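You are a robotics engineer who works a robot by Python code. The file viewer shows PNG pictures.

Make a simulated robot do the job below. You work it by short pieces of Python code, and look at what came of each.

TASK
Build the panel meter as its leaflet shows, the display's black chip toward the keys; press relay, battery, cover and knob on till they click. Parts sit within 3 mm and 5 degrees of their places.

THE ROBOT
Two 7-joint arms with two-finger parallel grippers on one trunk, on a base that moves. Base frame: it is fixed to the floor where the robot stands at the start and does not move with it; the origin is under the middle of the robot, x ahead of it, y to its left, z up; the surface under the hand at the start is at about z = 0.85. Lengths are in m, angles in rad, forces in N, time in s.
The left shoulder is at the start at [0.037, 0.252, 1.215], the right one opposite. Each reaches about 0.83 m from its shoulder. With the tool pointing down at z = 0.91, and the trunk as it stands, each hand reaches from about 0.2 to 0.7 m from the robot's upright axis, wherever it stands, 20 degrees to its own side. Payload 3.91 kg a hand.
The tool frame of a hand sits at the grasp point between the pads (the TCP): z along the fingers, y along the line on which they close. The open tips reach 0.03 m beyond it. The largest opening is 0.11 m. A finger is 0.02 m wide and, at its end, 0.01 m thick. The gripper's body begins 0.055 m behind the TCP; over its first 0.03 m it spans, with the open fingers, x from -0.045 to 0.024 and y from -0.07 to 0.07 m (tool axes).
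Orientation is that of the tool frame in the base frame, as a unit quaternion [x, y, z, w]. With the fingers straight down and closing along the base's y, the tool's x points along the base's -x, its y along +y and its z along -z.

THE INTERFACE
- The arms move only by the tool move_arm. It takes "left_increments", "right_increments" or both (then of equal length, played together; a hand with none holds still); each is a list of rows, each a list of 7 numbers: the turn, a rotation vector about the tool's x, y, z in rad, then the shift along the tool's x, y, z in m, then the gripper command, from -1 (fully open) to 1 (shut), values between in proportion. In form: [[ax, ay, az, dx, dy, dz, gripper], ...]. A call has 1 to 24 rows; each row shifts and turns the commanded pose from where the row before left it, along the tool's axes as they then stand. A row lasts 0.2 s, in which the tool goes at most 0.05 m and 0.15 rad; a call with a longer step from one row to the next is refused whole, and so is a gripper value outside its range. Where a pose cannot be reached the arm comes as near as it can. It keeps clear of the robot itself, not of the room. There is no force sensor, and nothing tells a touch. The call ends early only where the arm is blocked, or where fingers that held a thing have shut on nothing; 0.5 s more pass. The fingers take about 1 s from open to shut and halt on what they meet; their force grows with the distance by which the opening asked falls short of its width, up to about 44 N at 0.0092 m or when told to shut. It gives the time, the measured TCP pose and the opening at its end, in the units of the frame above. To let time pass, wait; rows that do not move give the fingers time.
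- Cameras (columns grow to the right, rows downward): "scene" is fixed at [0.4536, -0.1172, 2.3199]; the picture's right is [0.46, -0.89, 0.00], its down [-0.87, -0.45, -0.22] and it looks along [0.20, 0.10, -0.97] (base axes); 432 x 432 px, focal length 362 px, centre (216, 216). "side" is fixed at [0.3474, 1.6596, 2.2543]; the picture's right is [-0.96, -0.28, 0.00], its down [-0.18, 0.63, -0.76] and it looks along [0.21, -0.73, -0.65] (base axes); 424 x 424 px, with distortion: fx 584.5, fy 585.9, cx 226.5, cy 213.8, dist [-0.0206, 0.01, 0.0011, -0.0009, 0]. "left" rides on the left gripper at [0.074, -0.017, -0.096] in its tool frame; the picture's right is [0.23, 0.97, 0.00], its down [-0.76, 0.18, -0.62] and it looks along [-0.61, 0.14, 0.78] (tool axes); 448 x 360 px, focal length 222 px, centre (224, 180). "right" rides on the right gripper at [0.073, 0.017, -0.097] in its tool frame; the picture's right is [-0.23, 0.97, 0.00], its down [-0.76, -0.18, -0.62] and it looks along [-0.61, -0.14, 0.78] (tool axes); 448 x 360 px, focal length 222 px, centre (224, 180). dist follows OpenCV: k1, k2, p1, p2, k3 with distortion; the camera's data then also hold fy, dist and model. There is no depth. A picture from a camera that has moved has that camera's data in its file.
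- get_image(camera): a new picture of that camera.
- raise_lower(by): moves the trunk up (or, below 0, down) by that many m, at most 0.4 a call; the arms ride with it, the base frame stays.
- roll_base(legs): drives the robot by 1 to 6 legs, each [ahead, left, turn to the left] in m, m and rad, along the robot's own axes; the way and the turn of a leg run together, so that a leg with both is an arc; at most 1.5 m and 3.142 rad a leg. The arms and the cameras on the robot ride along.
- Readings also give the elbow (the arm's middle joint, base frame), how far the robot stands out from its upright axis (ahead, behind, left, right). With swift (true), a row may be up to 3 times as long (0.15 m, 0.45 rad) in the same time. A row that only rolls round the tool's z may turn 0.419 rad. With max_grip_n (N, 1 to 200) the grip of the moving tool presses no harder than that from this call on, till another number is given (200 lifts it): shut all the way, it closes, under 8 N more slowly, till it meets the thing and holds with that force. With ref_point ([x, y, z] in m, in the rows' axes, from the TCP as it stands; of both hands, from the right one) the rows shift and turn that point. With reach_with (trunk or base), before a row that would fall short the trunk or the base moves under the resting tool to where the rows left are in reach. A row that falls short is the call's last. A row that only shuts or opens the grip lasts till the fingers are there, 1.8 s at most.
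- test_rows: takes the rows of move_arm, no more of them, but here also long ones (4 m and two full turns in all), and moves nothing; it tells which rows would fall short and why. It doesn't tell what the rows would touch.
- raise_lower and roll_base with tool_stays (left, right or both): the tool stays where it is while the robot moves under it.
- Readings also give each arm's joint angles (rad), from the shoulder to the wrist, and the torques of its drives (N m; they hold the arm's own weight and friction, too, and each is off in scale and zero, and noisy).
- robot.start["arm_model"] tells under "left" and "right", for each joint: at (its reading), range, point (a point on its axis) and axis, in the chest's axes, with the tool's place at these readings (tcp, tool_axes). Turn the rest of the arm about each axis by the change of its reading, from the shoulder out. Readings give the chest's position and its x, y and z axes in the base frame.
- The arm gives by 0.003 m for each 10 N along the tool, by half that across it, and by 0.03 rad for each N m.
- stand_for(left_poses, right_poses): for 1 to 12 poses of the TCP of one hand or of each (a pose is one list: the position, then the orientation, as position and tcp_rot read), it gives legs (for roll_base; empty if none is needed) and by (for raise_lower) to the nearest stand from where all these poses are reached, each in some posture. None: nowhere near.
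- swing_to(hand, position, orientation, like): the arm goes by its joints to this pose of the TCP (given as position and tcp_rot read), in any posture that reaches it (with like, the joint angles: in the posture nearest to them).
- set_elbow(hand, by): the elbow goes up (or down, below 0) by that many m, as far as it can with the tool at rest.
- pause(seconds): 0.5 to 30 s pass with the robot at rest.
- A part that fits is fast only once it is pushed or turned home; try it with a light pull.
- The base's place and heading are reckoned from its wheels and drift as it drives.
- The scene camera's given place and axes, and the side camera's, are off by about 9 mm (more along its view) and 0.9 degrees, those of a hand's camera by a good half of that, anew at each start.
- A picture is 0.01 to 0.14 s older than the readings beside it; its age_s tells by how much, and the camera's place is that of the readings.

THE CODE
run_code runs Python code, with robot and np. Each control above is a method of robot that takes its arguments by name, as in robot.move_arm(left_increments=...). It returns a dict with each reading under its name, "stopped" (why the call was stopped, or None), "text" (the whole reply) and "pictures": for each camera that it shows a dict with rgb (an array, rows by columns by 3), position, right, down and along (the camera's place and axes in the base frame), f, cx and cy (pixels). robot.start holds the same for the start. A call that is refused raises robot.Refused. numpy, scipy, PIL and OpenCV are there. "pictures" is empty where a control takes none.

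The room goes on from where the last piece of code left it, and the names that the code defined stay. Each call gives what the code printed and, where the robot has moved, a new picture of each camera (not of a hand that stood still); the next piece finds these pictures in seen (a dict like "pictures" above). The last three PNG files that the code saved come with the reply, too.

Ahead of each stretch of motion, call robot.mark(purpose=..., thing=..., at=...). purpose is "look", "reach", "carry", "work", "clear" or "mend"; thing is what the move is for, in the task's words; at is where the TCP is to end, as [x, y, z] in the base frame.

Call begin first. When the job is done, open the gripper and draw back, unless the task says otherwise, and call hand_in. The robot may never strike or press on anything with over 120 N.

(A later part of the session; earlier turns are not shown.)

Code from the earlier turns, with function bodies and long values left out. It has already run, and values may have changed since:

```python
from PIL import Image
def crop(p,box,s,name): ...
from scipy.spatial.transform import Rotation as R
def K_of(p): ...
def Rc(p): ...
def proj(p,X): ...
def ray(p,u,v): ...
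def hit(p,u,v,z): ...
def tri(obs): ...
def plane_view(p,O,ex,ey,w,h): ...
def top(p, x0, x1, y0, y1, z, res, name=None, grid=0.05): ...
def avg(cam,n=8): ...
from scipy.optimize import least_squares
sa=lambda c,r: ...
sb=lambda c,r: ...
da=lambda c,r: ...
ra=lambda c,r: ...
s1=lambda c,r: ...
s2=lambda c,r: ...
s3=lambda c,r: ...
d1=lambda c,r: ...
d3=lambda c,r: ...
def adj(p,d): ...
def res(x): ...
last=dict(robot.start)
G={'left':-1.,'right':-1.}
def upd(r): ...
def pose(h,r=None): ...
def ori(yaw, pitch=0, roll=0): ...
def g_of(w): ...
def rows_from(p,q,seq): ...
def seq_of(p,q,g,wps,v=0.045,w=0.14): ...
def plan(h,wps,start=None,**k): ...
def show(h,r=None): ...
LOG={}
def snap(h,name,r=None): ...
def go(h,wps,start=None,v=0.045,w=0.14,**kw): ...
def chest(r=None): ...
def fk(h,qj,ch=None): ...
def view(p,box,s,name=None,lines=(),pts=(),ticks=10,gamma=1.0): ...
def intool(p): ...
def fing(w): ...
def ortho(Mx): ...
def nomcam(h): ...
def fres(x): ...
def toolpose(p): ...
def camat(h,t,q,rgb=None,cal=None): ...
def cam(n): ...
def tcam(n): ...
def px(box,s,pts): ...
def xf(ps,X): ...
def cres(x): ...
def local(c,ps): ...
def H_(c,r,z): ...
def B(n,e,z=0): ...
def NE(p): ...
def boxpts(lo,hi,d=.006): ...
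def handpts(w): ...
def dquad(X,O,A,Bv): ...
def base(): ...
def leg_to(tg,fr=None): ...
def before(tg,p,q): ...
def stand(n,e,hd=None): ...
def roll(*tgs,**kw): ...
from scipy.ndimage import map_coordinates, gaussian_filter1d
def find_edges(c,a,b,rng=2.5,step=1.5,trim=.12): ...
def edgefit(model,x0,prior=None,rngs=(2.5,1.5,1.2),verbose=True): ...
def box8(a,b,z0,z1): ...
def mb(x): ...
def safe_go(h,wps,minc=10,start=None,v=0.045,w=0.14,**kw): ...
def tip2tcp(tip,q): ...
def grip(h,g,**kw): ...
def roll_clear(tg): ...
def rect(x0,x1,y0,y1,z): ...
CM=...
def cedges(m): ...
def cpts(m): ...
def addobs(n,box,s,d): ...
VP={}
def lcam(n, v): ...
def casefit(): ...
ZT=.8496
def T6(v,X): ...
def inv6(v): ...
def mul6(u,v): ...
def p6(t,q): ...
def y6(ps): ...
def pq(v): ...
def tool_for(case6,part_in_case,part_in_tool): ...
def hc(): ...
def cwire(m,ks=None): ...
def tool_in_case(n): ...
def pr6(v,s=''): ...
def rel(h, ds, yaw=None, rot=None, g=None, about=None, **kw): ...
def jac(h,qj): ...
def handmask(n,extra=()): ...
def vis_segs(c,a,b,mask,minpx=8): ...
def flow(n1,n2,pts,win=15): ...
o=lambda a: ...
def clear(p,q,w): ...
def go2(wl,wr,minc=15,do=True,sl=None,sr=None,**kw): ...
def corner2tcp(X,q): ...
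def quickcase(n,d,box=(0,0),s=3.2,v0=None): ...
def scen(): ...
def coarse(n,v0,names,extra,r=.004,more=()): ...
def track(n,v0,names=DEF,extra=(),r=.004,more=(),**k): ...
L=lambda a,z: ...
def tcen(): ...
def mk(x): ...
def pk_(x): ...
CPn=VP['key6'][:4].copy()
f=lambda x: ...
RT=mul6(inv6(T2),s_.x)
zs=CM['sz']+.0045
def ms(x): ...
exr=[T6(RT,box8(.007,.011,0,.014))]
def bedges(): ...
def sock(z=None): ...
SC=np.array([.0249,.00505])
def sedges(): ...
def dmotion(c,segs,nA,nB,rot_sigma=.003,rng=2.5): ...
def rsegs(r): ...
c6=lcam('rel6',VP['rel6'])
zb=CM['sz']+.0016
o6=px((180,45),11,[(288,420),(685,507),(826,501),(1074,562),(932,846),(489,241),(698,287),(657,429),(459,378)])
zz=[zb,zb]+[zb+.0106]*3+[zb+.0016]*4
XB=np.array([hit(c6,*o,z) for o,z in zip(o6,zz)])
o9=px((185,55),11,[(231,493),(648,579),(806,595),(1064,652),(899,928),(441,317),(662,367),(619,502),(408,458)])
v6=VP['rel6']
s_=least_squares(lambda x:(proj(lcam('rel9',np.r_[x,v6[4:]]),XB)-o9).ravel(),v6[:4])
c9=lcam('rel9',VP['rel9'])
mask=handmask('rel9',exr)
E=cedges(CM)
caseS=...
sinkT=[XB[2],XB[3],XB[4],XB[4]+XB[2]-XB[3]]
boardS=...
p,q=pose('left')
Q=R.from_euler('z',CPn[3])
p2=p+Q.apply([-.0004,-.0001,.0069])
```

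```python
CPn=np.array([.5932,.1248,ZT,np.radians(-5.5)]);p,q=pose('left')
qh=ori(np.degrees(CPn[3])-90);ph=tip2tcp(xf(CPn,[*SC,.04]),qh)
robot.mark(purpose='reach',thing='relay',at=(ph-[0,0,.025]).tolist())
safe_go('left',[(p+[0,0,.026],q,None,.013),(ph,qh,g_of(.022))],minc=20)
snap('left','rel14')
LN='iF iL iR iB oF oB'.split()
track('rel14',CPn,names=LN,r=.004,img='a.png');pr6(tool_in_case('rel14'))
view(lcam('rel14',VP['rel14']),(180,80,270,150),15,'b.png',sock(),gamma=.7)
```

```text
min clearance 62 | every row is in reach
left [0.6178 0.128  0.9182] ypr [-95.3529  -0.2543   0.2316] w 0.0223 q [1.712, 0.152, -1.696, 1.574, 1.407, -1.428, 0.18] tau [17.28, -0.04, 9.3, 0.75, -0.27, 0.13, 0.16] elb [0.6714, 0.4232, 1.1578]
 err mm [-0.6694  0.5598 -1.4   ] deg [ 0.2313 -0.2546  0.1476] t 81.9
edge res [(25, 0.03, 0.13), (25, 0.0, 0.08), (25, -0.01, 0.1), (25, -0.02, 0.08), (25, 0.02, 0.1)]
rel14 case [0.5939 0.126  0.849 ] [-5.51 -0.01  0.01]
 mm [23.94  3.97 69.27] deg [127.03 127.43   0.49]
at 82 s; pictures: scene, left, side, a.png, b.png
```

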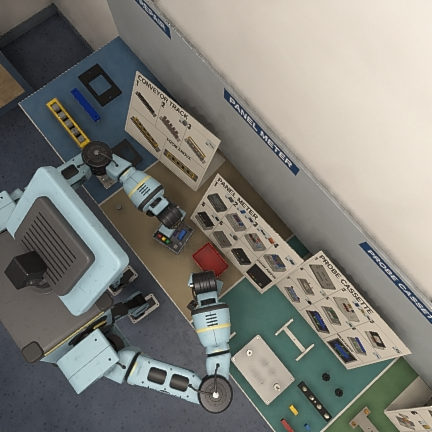

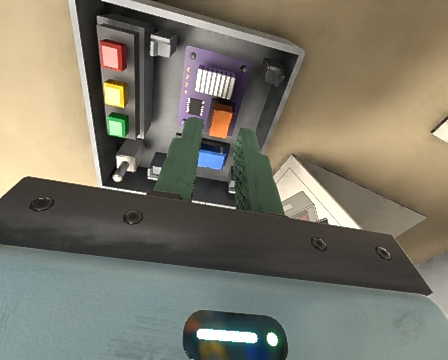

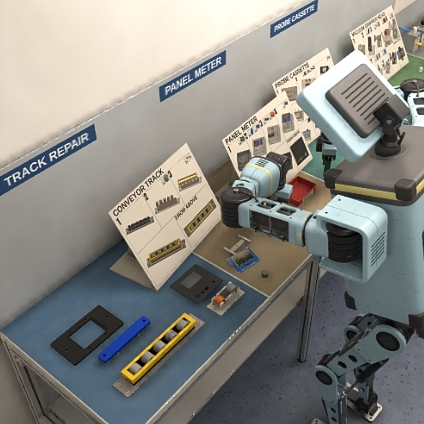

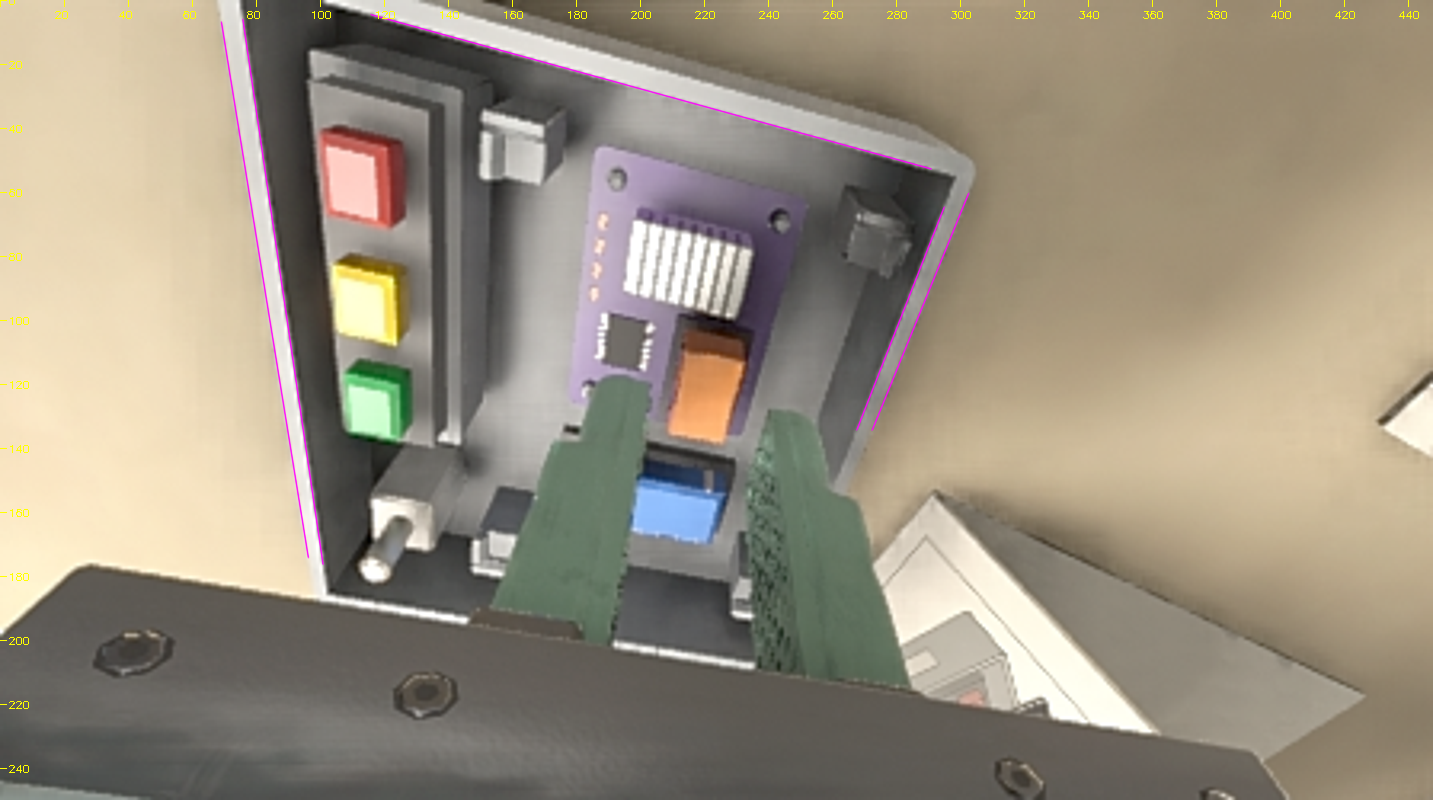

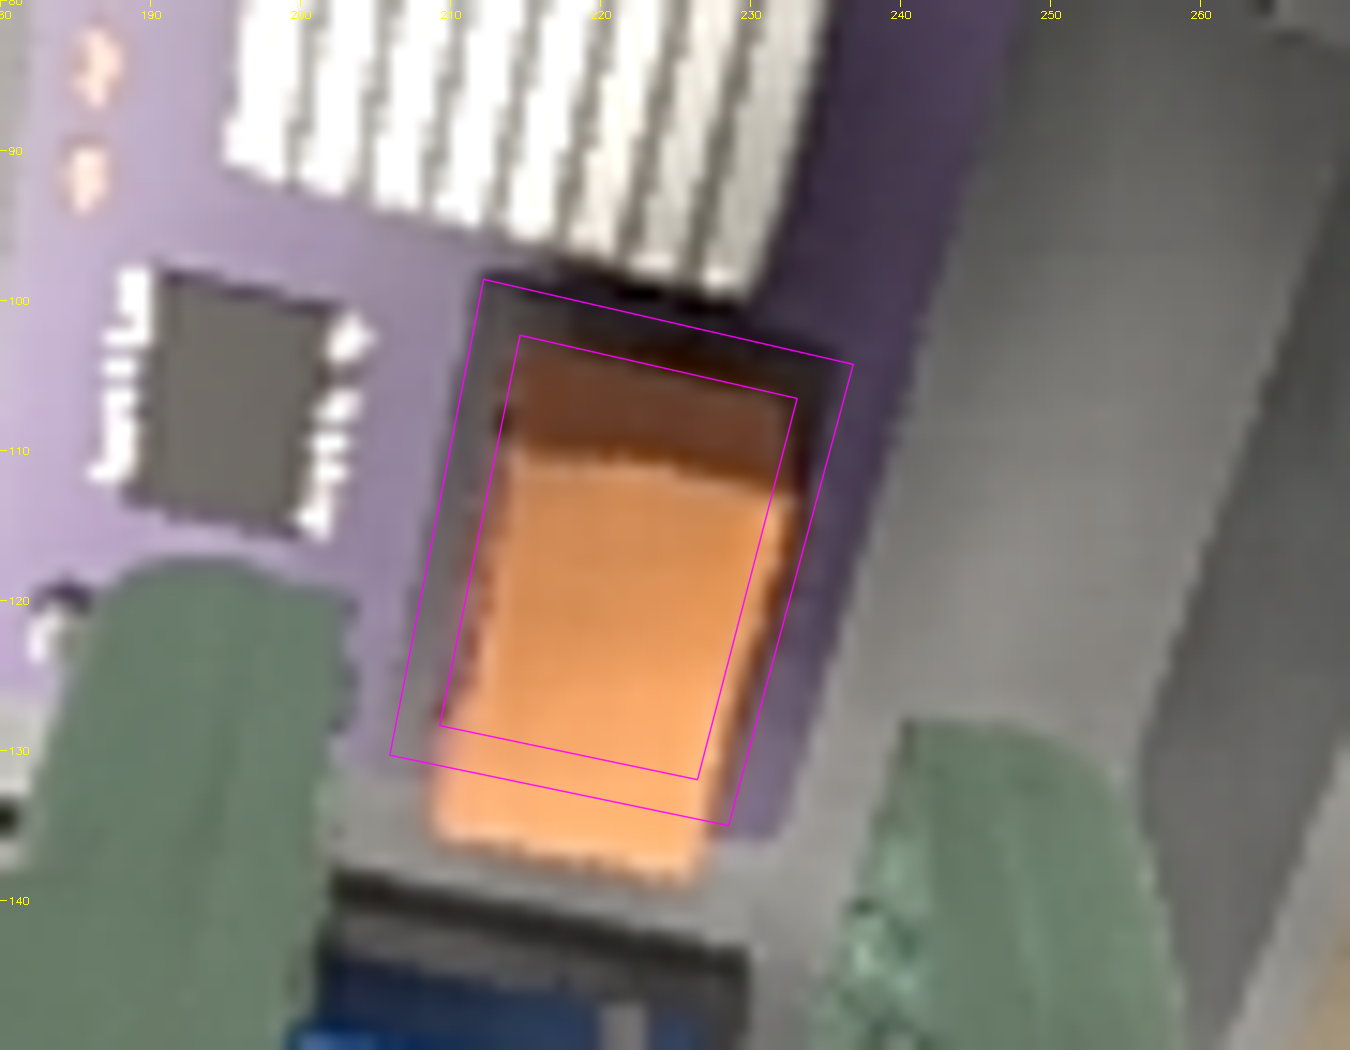

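```python
c=lcam('rel14',VP['rel14']);CPn=VP['rel14'][:4].copy()
for z in(.022,.024): print([np.round(hit(c,*px((180,80),15,a),z)*1000,1).tolist() for a in[(506,437),(800,485),(702,888),(428,835)]])
print([np.round(hit(c,*px((180,80),15,a),zs)*1000,1).tolist() for a in[(520,336),(790,385),(478,268),(848,350)]])
tip=T6(tool_in_case('rel14'),[0,0,.03]);print(tip);d=(np.r_[.0246,SC[1],.0155]-tip)*1000
rel('left',[(d[0],d[1],d[2]*.35),(0,0,d[2]*.4),(0,0,d[2]*.25)])
snap('left','rel15');track('rel15',CPn,names=LN,r=.002);print(T6(tool_in_case('rel15'),[0,0,.03])*1000)
view(lcam('rel15',VP['rel15']),(180,105,270,180),15,'b.png',sock(),gamma=.7)
```

```text
[[17.9, 14.6, 22.0], [31.4, 15.4, 22.0], [31.9, -5.6, 22.0], [18.1, -5.8, 22.0]]
[[17.8, 15.3, 24.0], [31.1, 16.1, 24.0], [31.6, -4.6, 24.0], [18.0, -4.7, 24.0]]
[[18.1, 15.3, 11.2], [31.2, 15.9, 11.2], [15.5, 18.0, 11.2], [33.5, 18.2, 11.2]]
[0.0241 0.0041 0.0393]
left [0.619  0.1281 0.8962] ypr [-95.1063  -0.1763   0.3165] w 0.0223 q [1.674, 0.147, -1.717, 1.548, 1.372, -1.398, 0.173] tau [16.79, -0.66, 9.14, 0.39, -0.27, 0.27, 0.09] elb [0.6667, 0.4266, 1.1474]
 stopped None moved mm [  1.1849   0.2147 -22.    ] asked [  0.5168   0.9891 -23.7699]
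edge res [(25, 0.0, 0.1), (25, 0.0, 0.08), (25, -0.0, 0.1), (25, 0.01, 0.1), (25, 0.01, 0.1)]
rel15 case [0.5935 0.1257 0.849 ] [-5.48 -0.04  0.01]
[25.1655  5.0749 16.695 ]
at 83 s; pictures: scene, left, side, b.png
```

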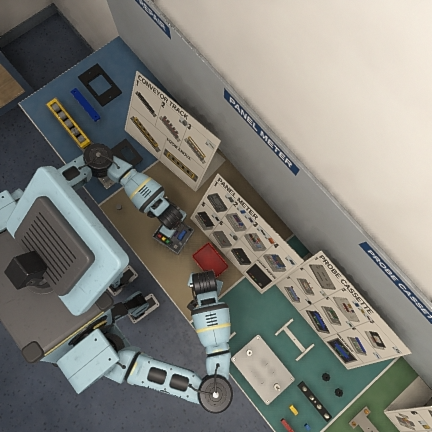

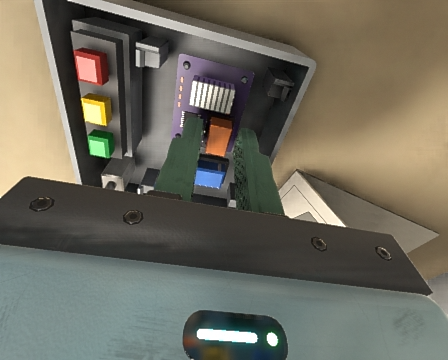

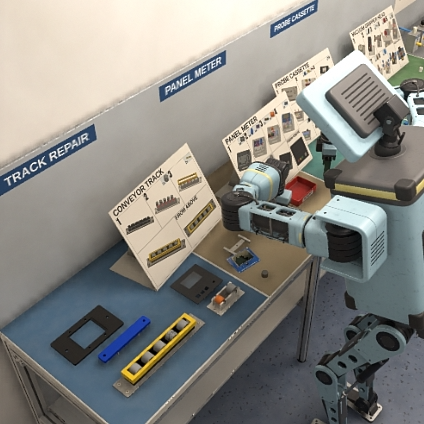

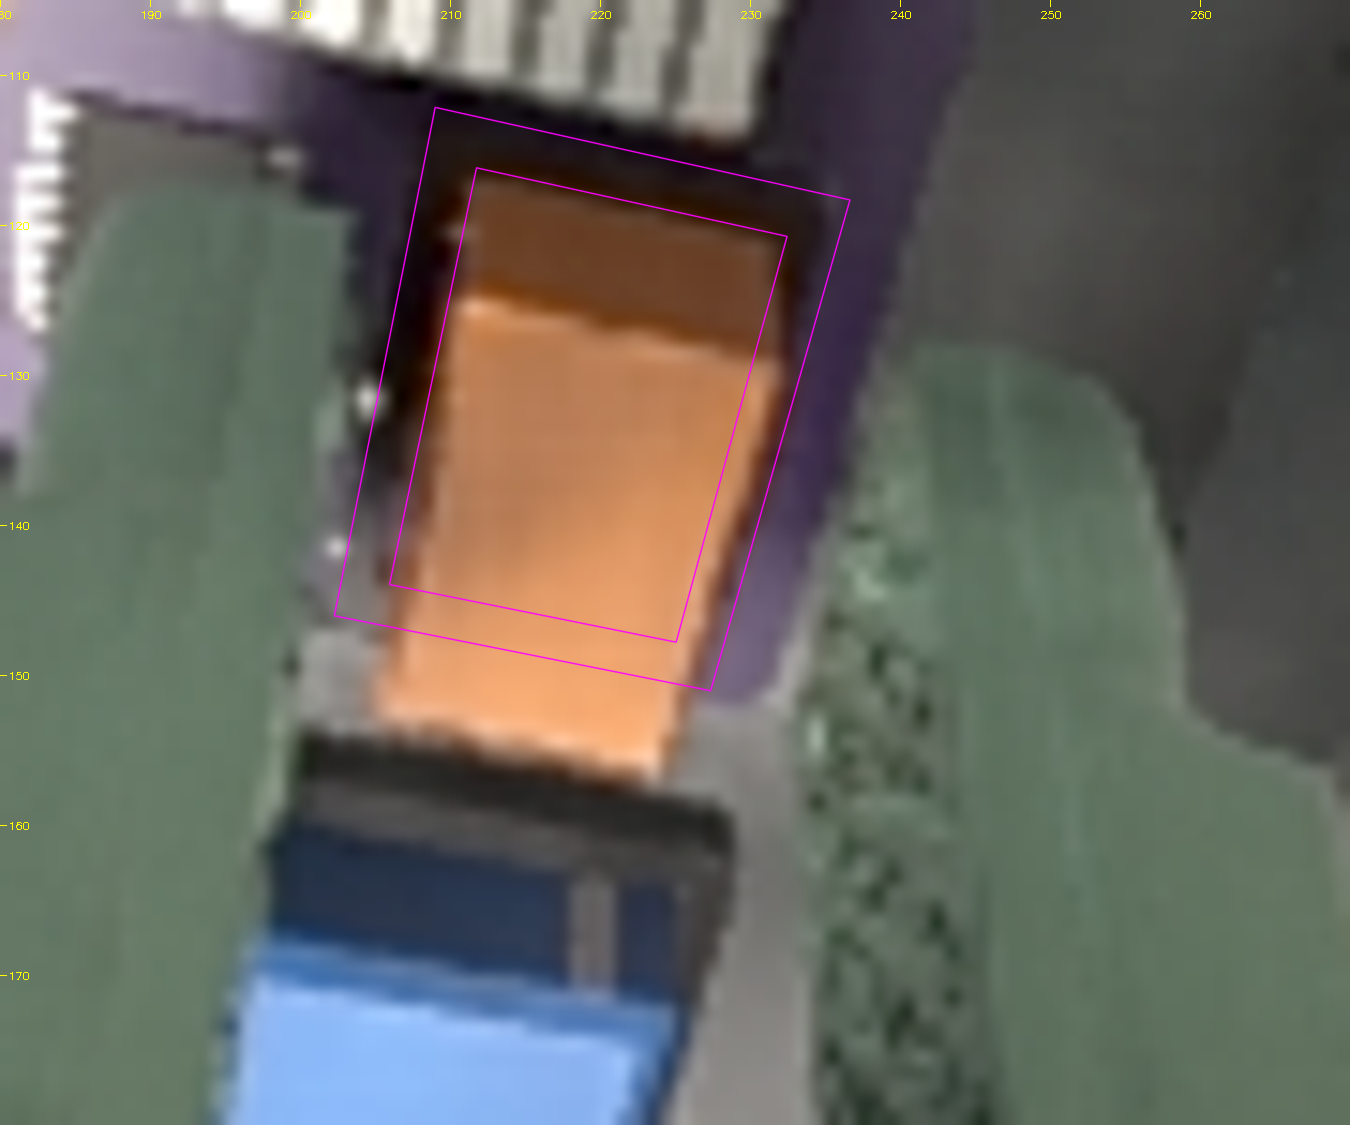

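```python
def around(n,X,hw=32,s=7,**k):
    c=lcam(n,VP[n]);u,v=proj(c,X)[0].astype(int);return view(c,(u-hw,v-hw,u+hw,v+hw),s,ticks=0,**k)
Xb=[.0167,-.0287,.012]
a=[around(n,Xb,gamma=.55) for n in('brd7','brd6','brd8','brd4','rel14','key6')]
Image.fromarray(np.vstack([np.hstack(a[:3]),np.hstack(a[3:])])).save('a.png')
L_=LOG['leaf']
a=[view(L_,(u-22,v-22,u+22,v+22),8,ticks=0,gamma=.8)[::-1,::-1] for u,v in((306,175),(272,113),(141,117),(14,133))]
Image.fromarray(np.hstack(a)).save('b.png')
```

```text
at 83 s; pictures: a.png, b.png
```

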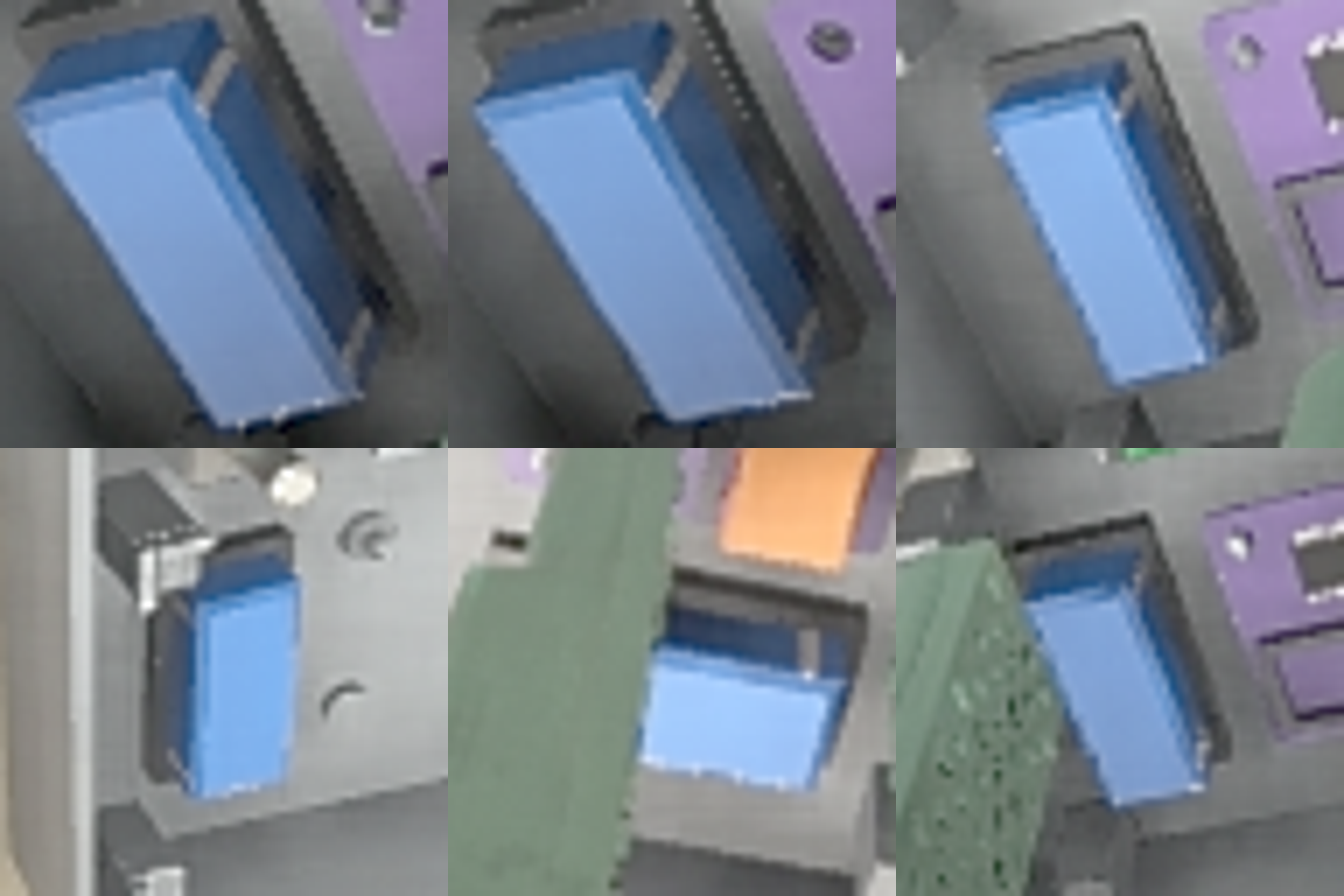

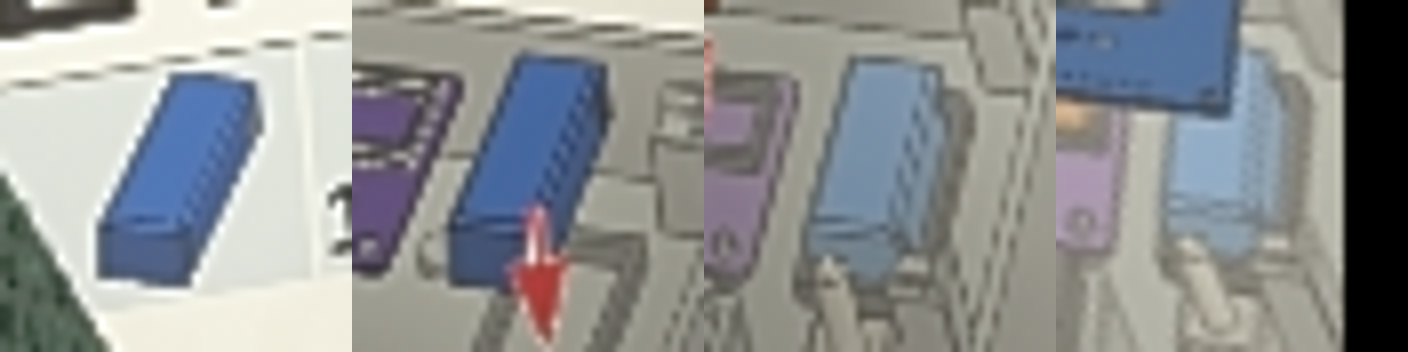

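```python
robot.mark(purpose='work',thing='relay',at=(pose('left')[0]-[0,0,.003]).tolist())
p,q=pose('left');Q=R.from_euler('z',CPn[3]);p2=p+Q.apply([-.0005,0,-.0005])
upd(robot.move_arm(left_increments=rows_from(p,q,[(p2,q,G['left']),(p2,q,1)]),max_grip_n=40));G['left']=1;show('left')
snap('left','rel16');track('rel16',CPn,names=LN,r=.002);print(T6(tool_in_case('rel16'),[0,0,.03])*1000)
assert .010<last['left_gripper_width']<.014
rel('left',[(0,0,-2.5)]*4+[(0,0,-1)])
snap('left','rel17');track('rel17',CPn,names=LN,r=.002);print(T6(tool_in_case('rel17'),[0,0,.03])*1000)
Image.fromarray(np.hstack([view(cam(n),(195,105,245,170),14,gamma=.55) for n in('rel16','rel17')])).save('b.png')
```

```text
left [0.6186 0.1276 0.8953] ypr [-94.9447  -0.1829   0.4787] w 0.0116 q [1.672, 0.147, -1.717, 1.548, 1.37, -1.398, 0.171] tau [17.07, -0.56, 9.08, 0.71, -0.16, 0.2, 0.13] elb [0.6665, 0.427, 1.1439]
edge res [(25, 0.0, 0.09), (25, 0.0, 0.12), (25, 0.02, 0.09), (25, 0.01, 0.11), (25, -0.01, 0.16)]
rel16 case [0.5935 0.1252 0.849 ] [-5.38 -0.03  0.01]
[25.2609  5.0182 15.7936]
left [0.6183 0.127  0.8935] ypr [-94.9444  -0.1054   0.5631] w 0.0116 q [1.667, 0.141, -1.717, 1.539, 1.363, -1.396, 0.169] tau [9.16, -0.84, 3.33, -0.82, -0.45, 1.1, 0.07] elb [0.6639, 0.4235, 1.1442]
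 stopped None moved mm [-0.2411 -0.626  -1.8   ] asked [  0.   0. -11.]
edge res [(25, -0.01, 0.1), (25, -0.0, 0.12), (25, -0.01, 0.08), (25, 0.02, 0.1), (25, 0.01, 0.22)]
rel17 case [0.5938 0.1252 0.8484] [-5.43 -0.03  0.01]
[24.6899  4.5322 14.5112]
at 85 s; pictures: scene, left, side, b.png
```

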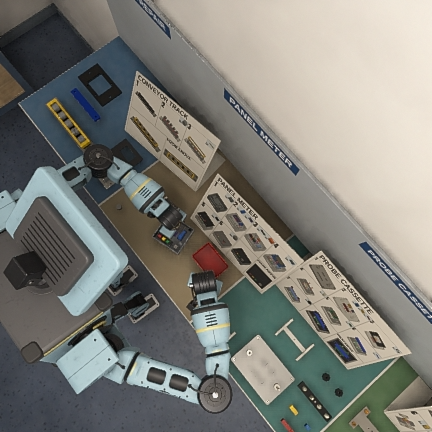

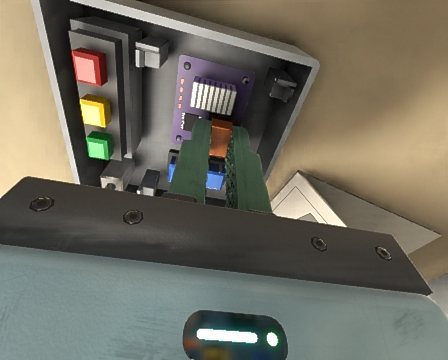

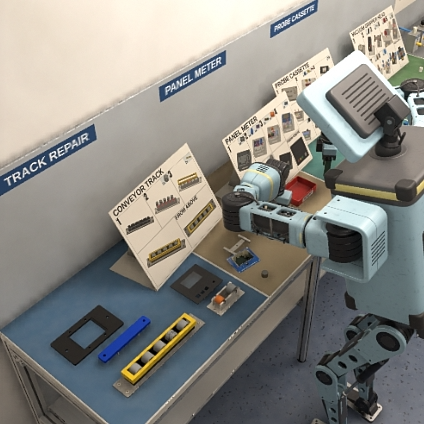

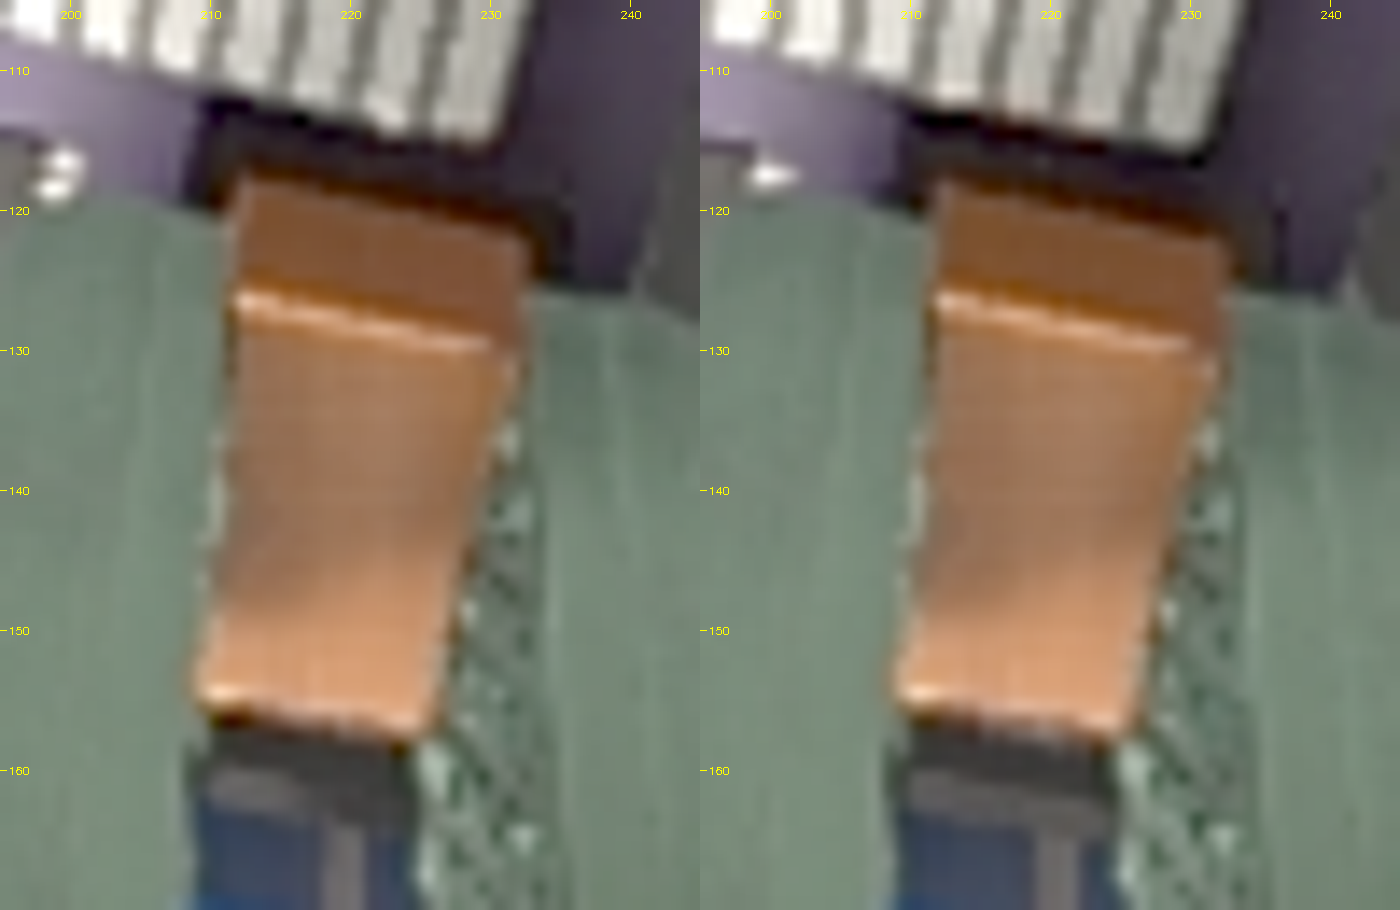

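```python
rel('left',[(0,0,-2.5)]*2)
snap('left','rel18');track('rel18',CPn,names=LN,r=.002);print(T6(tool_in_case('rel18'),[0,0,.03])*1000)
def relay_top(n):
    c=lcam(n,VP[n]);o=[]
    for a,b in(([.019,.0152,zs],[.03,.0152,zs]),([.019,.0152,.0228],[.03,.0152,.0228]),([.020,-.005,.0228],[.028,-.005,.0228]),([.006,.0228,.0189],[.028,.0228,.0189]),([.002,.0457,.0083],[.03,.0457,.0083])):
        e=find_edges(c,np.array(a),np.array(b),2.5);o.append(np.median([hit(c,*u,a[2])[1] for u in e])*1000 if len(e) else np.nan)
    print(n,'y of: rim line, top near, top far (at 22.8), sink edge, board edge',np.round(o,2))
for n in('rel14','rel15','rel16','rel17','rel18'): relay_top(n)
Image.fromarray(np.hstack([view(cam(n),(195,105,245,170),14,gamma=.55) for n in('rel17','rel18')])).save('b.png')
```

```text
left [0.6183 0.1269 0.8934] ypr [-95.1069  -0.1907   0.6403] w 0.0116 q [1.665, 0.14, -1.717, 1.536, 1.363, -1.398, 0.168] tau [5.25, -0.61, 0.25, -1.09, -0.61, 1.68, 0.11] elb [0.6642, 0.4257, 1.147]
 stopped None moved mm [ 0.0096 -0.0995 -0.1   ] asked [ 0.  0. -5.]
edge res [(25, -0.01, 0.1), (25, -0.0, 0.11), (25, -0.02, 0.07), (25, 0.02, 0.1), (25, 0.03, 0.17)]
rel18 case [0.5938 0.1252 0.8484] [-5.54 -0.03  0.01]
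[24.7     4.5036 14.4901]
rel14 y of: rim line, top near, top far (at 22.8), sink edge, board edge [15.13 14.99 -5.08 22.4  45.47]
rel15 y of: rim line, top near, top far (at 22.8), sink edge, board edge [15.1  14.94 -5.27 22.19 45.44]
rel16 y of: rim line, top near, top far (at 22.8), sink edge, board edge [14.9  14.94 -5.58 22.01 45.25]
rel17 y of: rim line, top near, top far (at 22.8), sink edge, board edge [14.63 15.07 -5.15 21.71 45.  ]
rel18 y of: rim line, top near, top far (at 22.8), sink edge, board edge [14.6  15.07 -5.15 21.72 44.95]
at 85 s; pictures: scene, side, b.png
```

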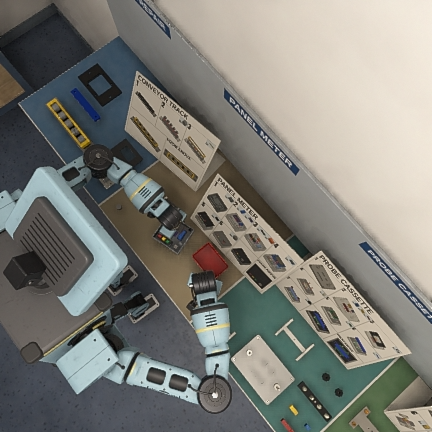

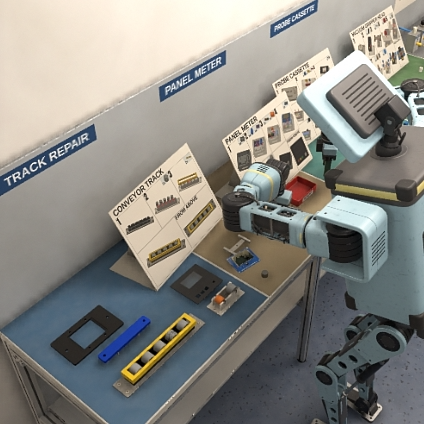

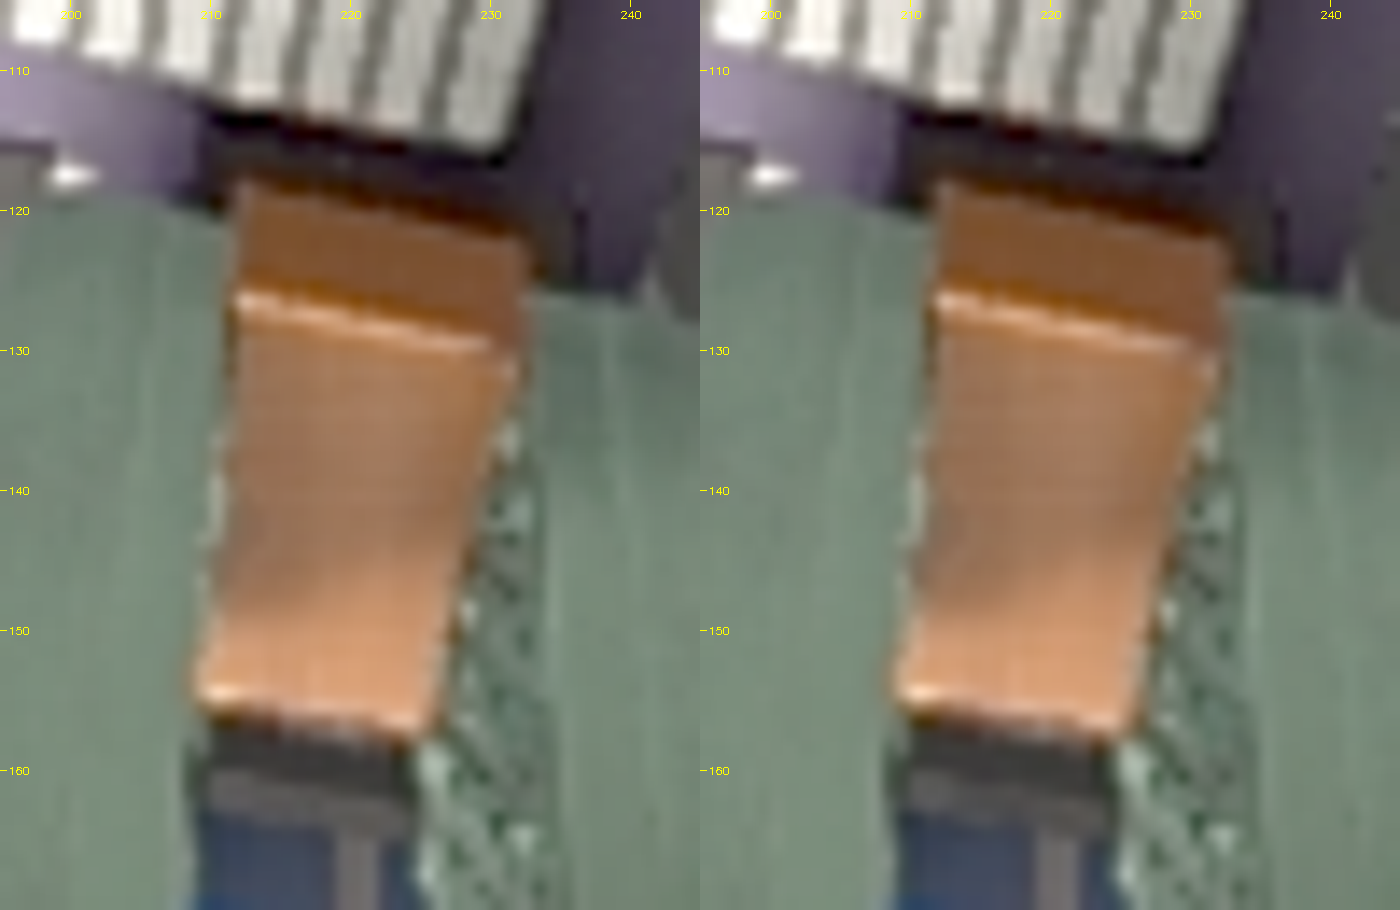

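```python
rel('left',[(0,0,6),(0,0,6),(0,0,2.4),(0,0,2.0)])
snap('left','rel19');track('rel19',CPn,names=LN,r=.002);print(T6(tool_in_case('rel19'),[0,0,.03])*1000)
relay_top('rel19')
print(flow('rel18','rel19',[(186,66),(246,80),(193,80),(236,88),(231,115),(190,107),(317,62),(167,41),(91,67)],win=11))
Image.fromarray(np.hstack([view(cam(n),(170,50,260,170),8,gamma=.6) for n in('rel18','rel19')])).save('b.png')
```

```text
left [0.6191 0.1275 0.8965] ypr [-95.1063  -0.1763   0.3165] w 0.0116 q [1.669, 0.147, -1.71, 1.548, 1.367, -1.403, 0.171] tau [17.65, -0.6, 9.41, 0.81, -0.25, 0.09, 0.17] elb [0.6658, 0.4257, 1.1444]
 stopped None moved mm [0.7387 0.674  3.1   ] asked [ 0.   0.  16.4]
edge res [(25, 0.01, 0.11), (25, 0.0, 0.09), (25, 0.01, 0.08), (25, -0.0, 0.11), (25, 0.0, 0.16)]
rel19 case [0.5938 0.125  0.8494] [-5.52 -0.04  0.01]
[25.0083  4.9376 16.3537]
rel19 y of: rim line, top near, top far (at 22.8), sink edge, board edge [14.26 14.62 -5.92 21.65 45.24]
[[-0.02 -0.03]
 [-1.01 -0.57]
 [ 0.14  0.  ]
 [ 0.13 -0.12]
 [-0.28  0.43]
 [ 0.05 -0.17]
 [-2.82  0.4 ]
 [ 0.19  0.45]
 [ 0.94 -1.78]]
at 86 s; pictures: scene, side, b.png
```

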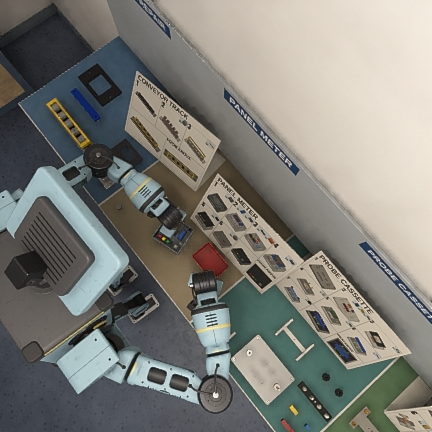

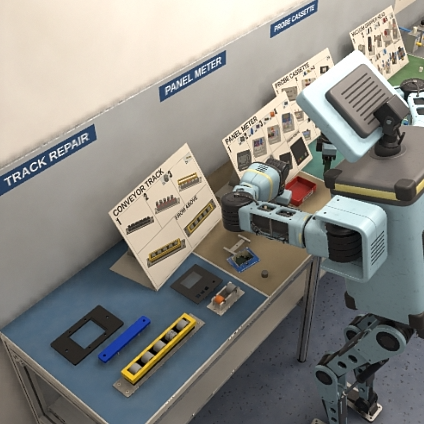

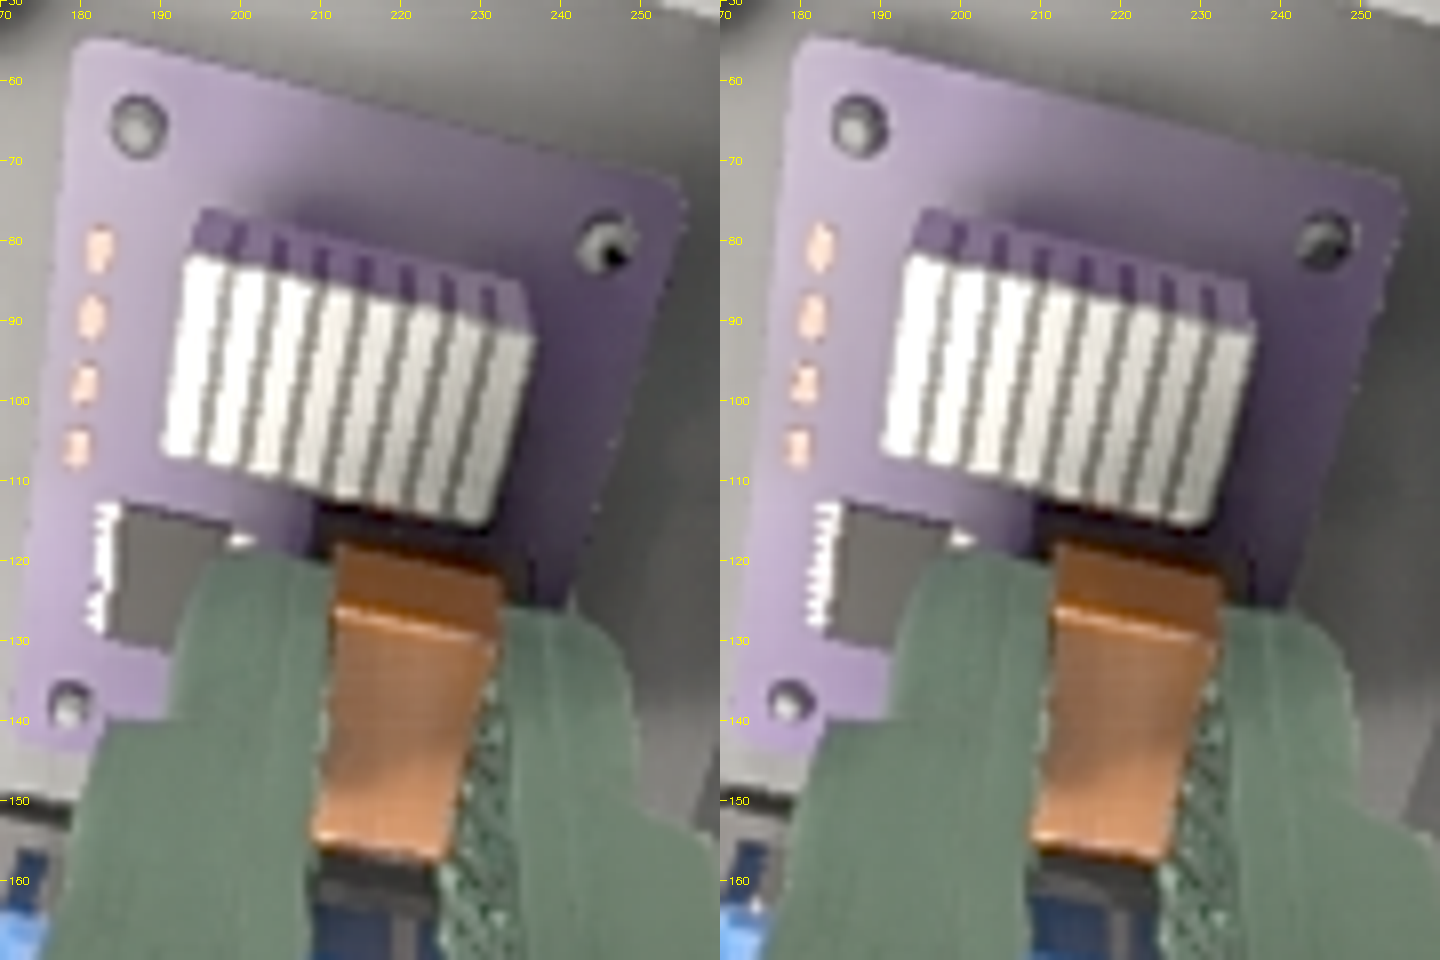

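```python
p,q=pose('left');Q=R.from_euler('z',CPn[3]);p2=p+Q.apply([-.0001,-.0001,-.0021])
robot.mark(purpose='clear',thing='relay',at=(p+[0,0,.06]).tolist())
go('left',[(p2,q,1,2),(p2,q,g_of(.02),1),(p2+[0,0,.02],q,None,.01),(p2+[0,0,.062],q)])
snap('left','rel20');track('rel20',CPn,names=LN,r=.002);relay_top('rel20');CPn=VP['rel20'][:4].copy()
view(lcam('rel20',VP['rel20']),(100,0,310,170),6.5,'a.png',gamma=.7)
view(cam('brd3'),(25,0,165,110),10,'b.png',gamma=1.2)
Image.fromarray(np.hstack([view(cam('key6'),(368,95,448,195),8),view(cam('rel12'),(368,135,448,235),8)])).save('c.png')
```

```text
left [0.6177 0.1293 0.9552] ypr [-95.1063  -0.1763   0.3165] w 0.0197 q [1.765, 0.166, -1.648, 1.613, 1.454, -1.484, 0.194] tau [16.89, -0.27, 9.36, -0.1, -0.13, 0.15, 0.08] elb [0.6712, 0.4295, 1.1779]
 err mm [-1.2909  1.8899 -1.2   ] deg [0. 0. 0.] t 88.3
edge res [(25, -0.03, 0.13), (25, 0.08, 0.15), (9, 0.12, 0.12), (8, 0.08, 0.11), (25, -0.1, 0.1), (25, -0.1, 0.15), (25, -0.03, 0.09)]
rel20 case [0.5936 0.1243 0.8499] [-5.65 -0.38 -0.02]
rel20 y of: rim line, top near, top far (at 22.8), sink edge, board edge [14.87 14.84 -4.82 22.19 45.17]
at 88 s; pictures: scene, left, side, a.png, b.png, c.png
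```

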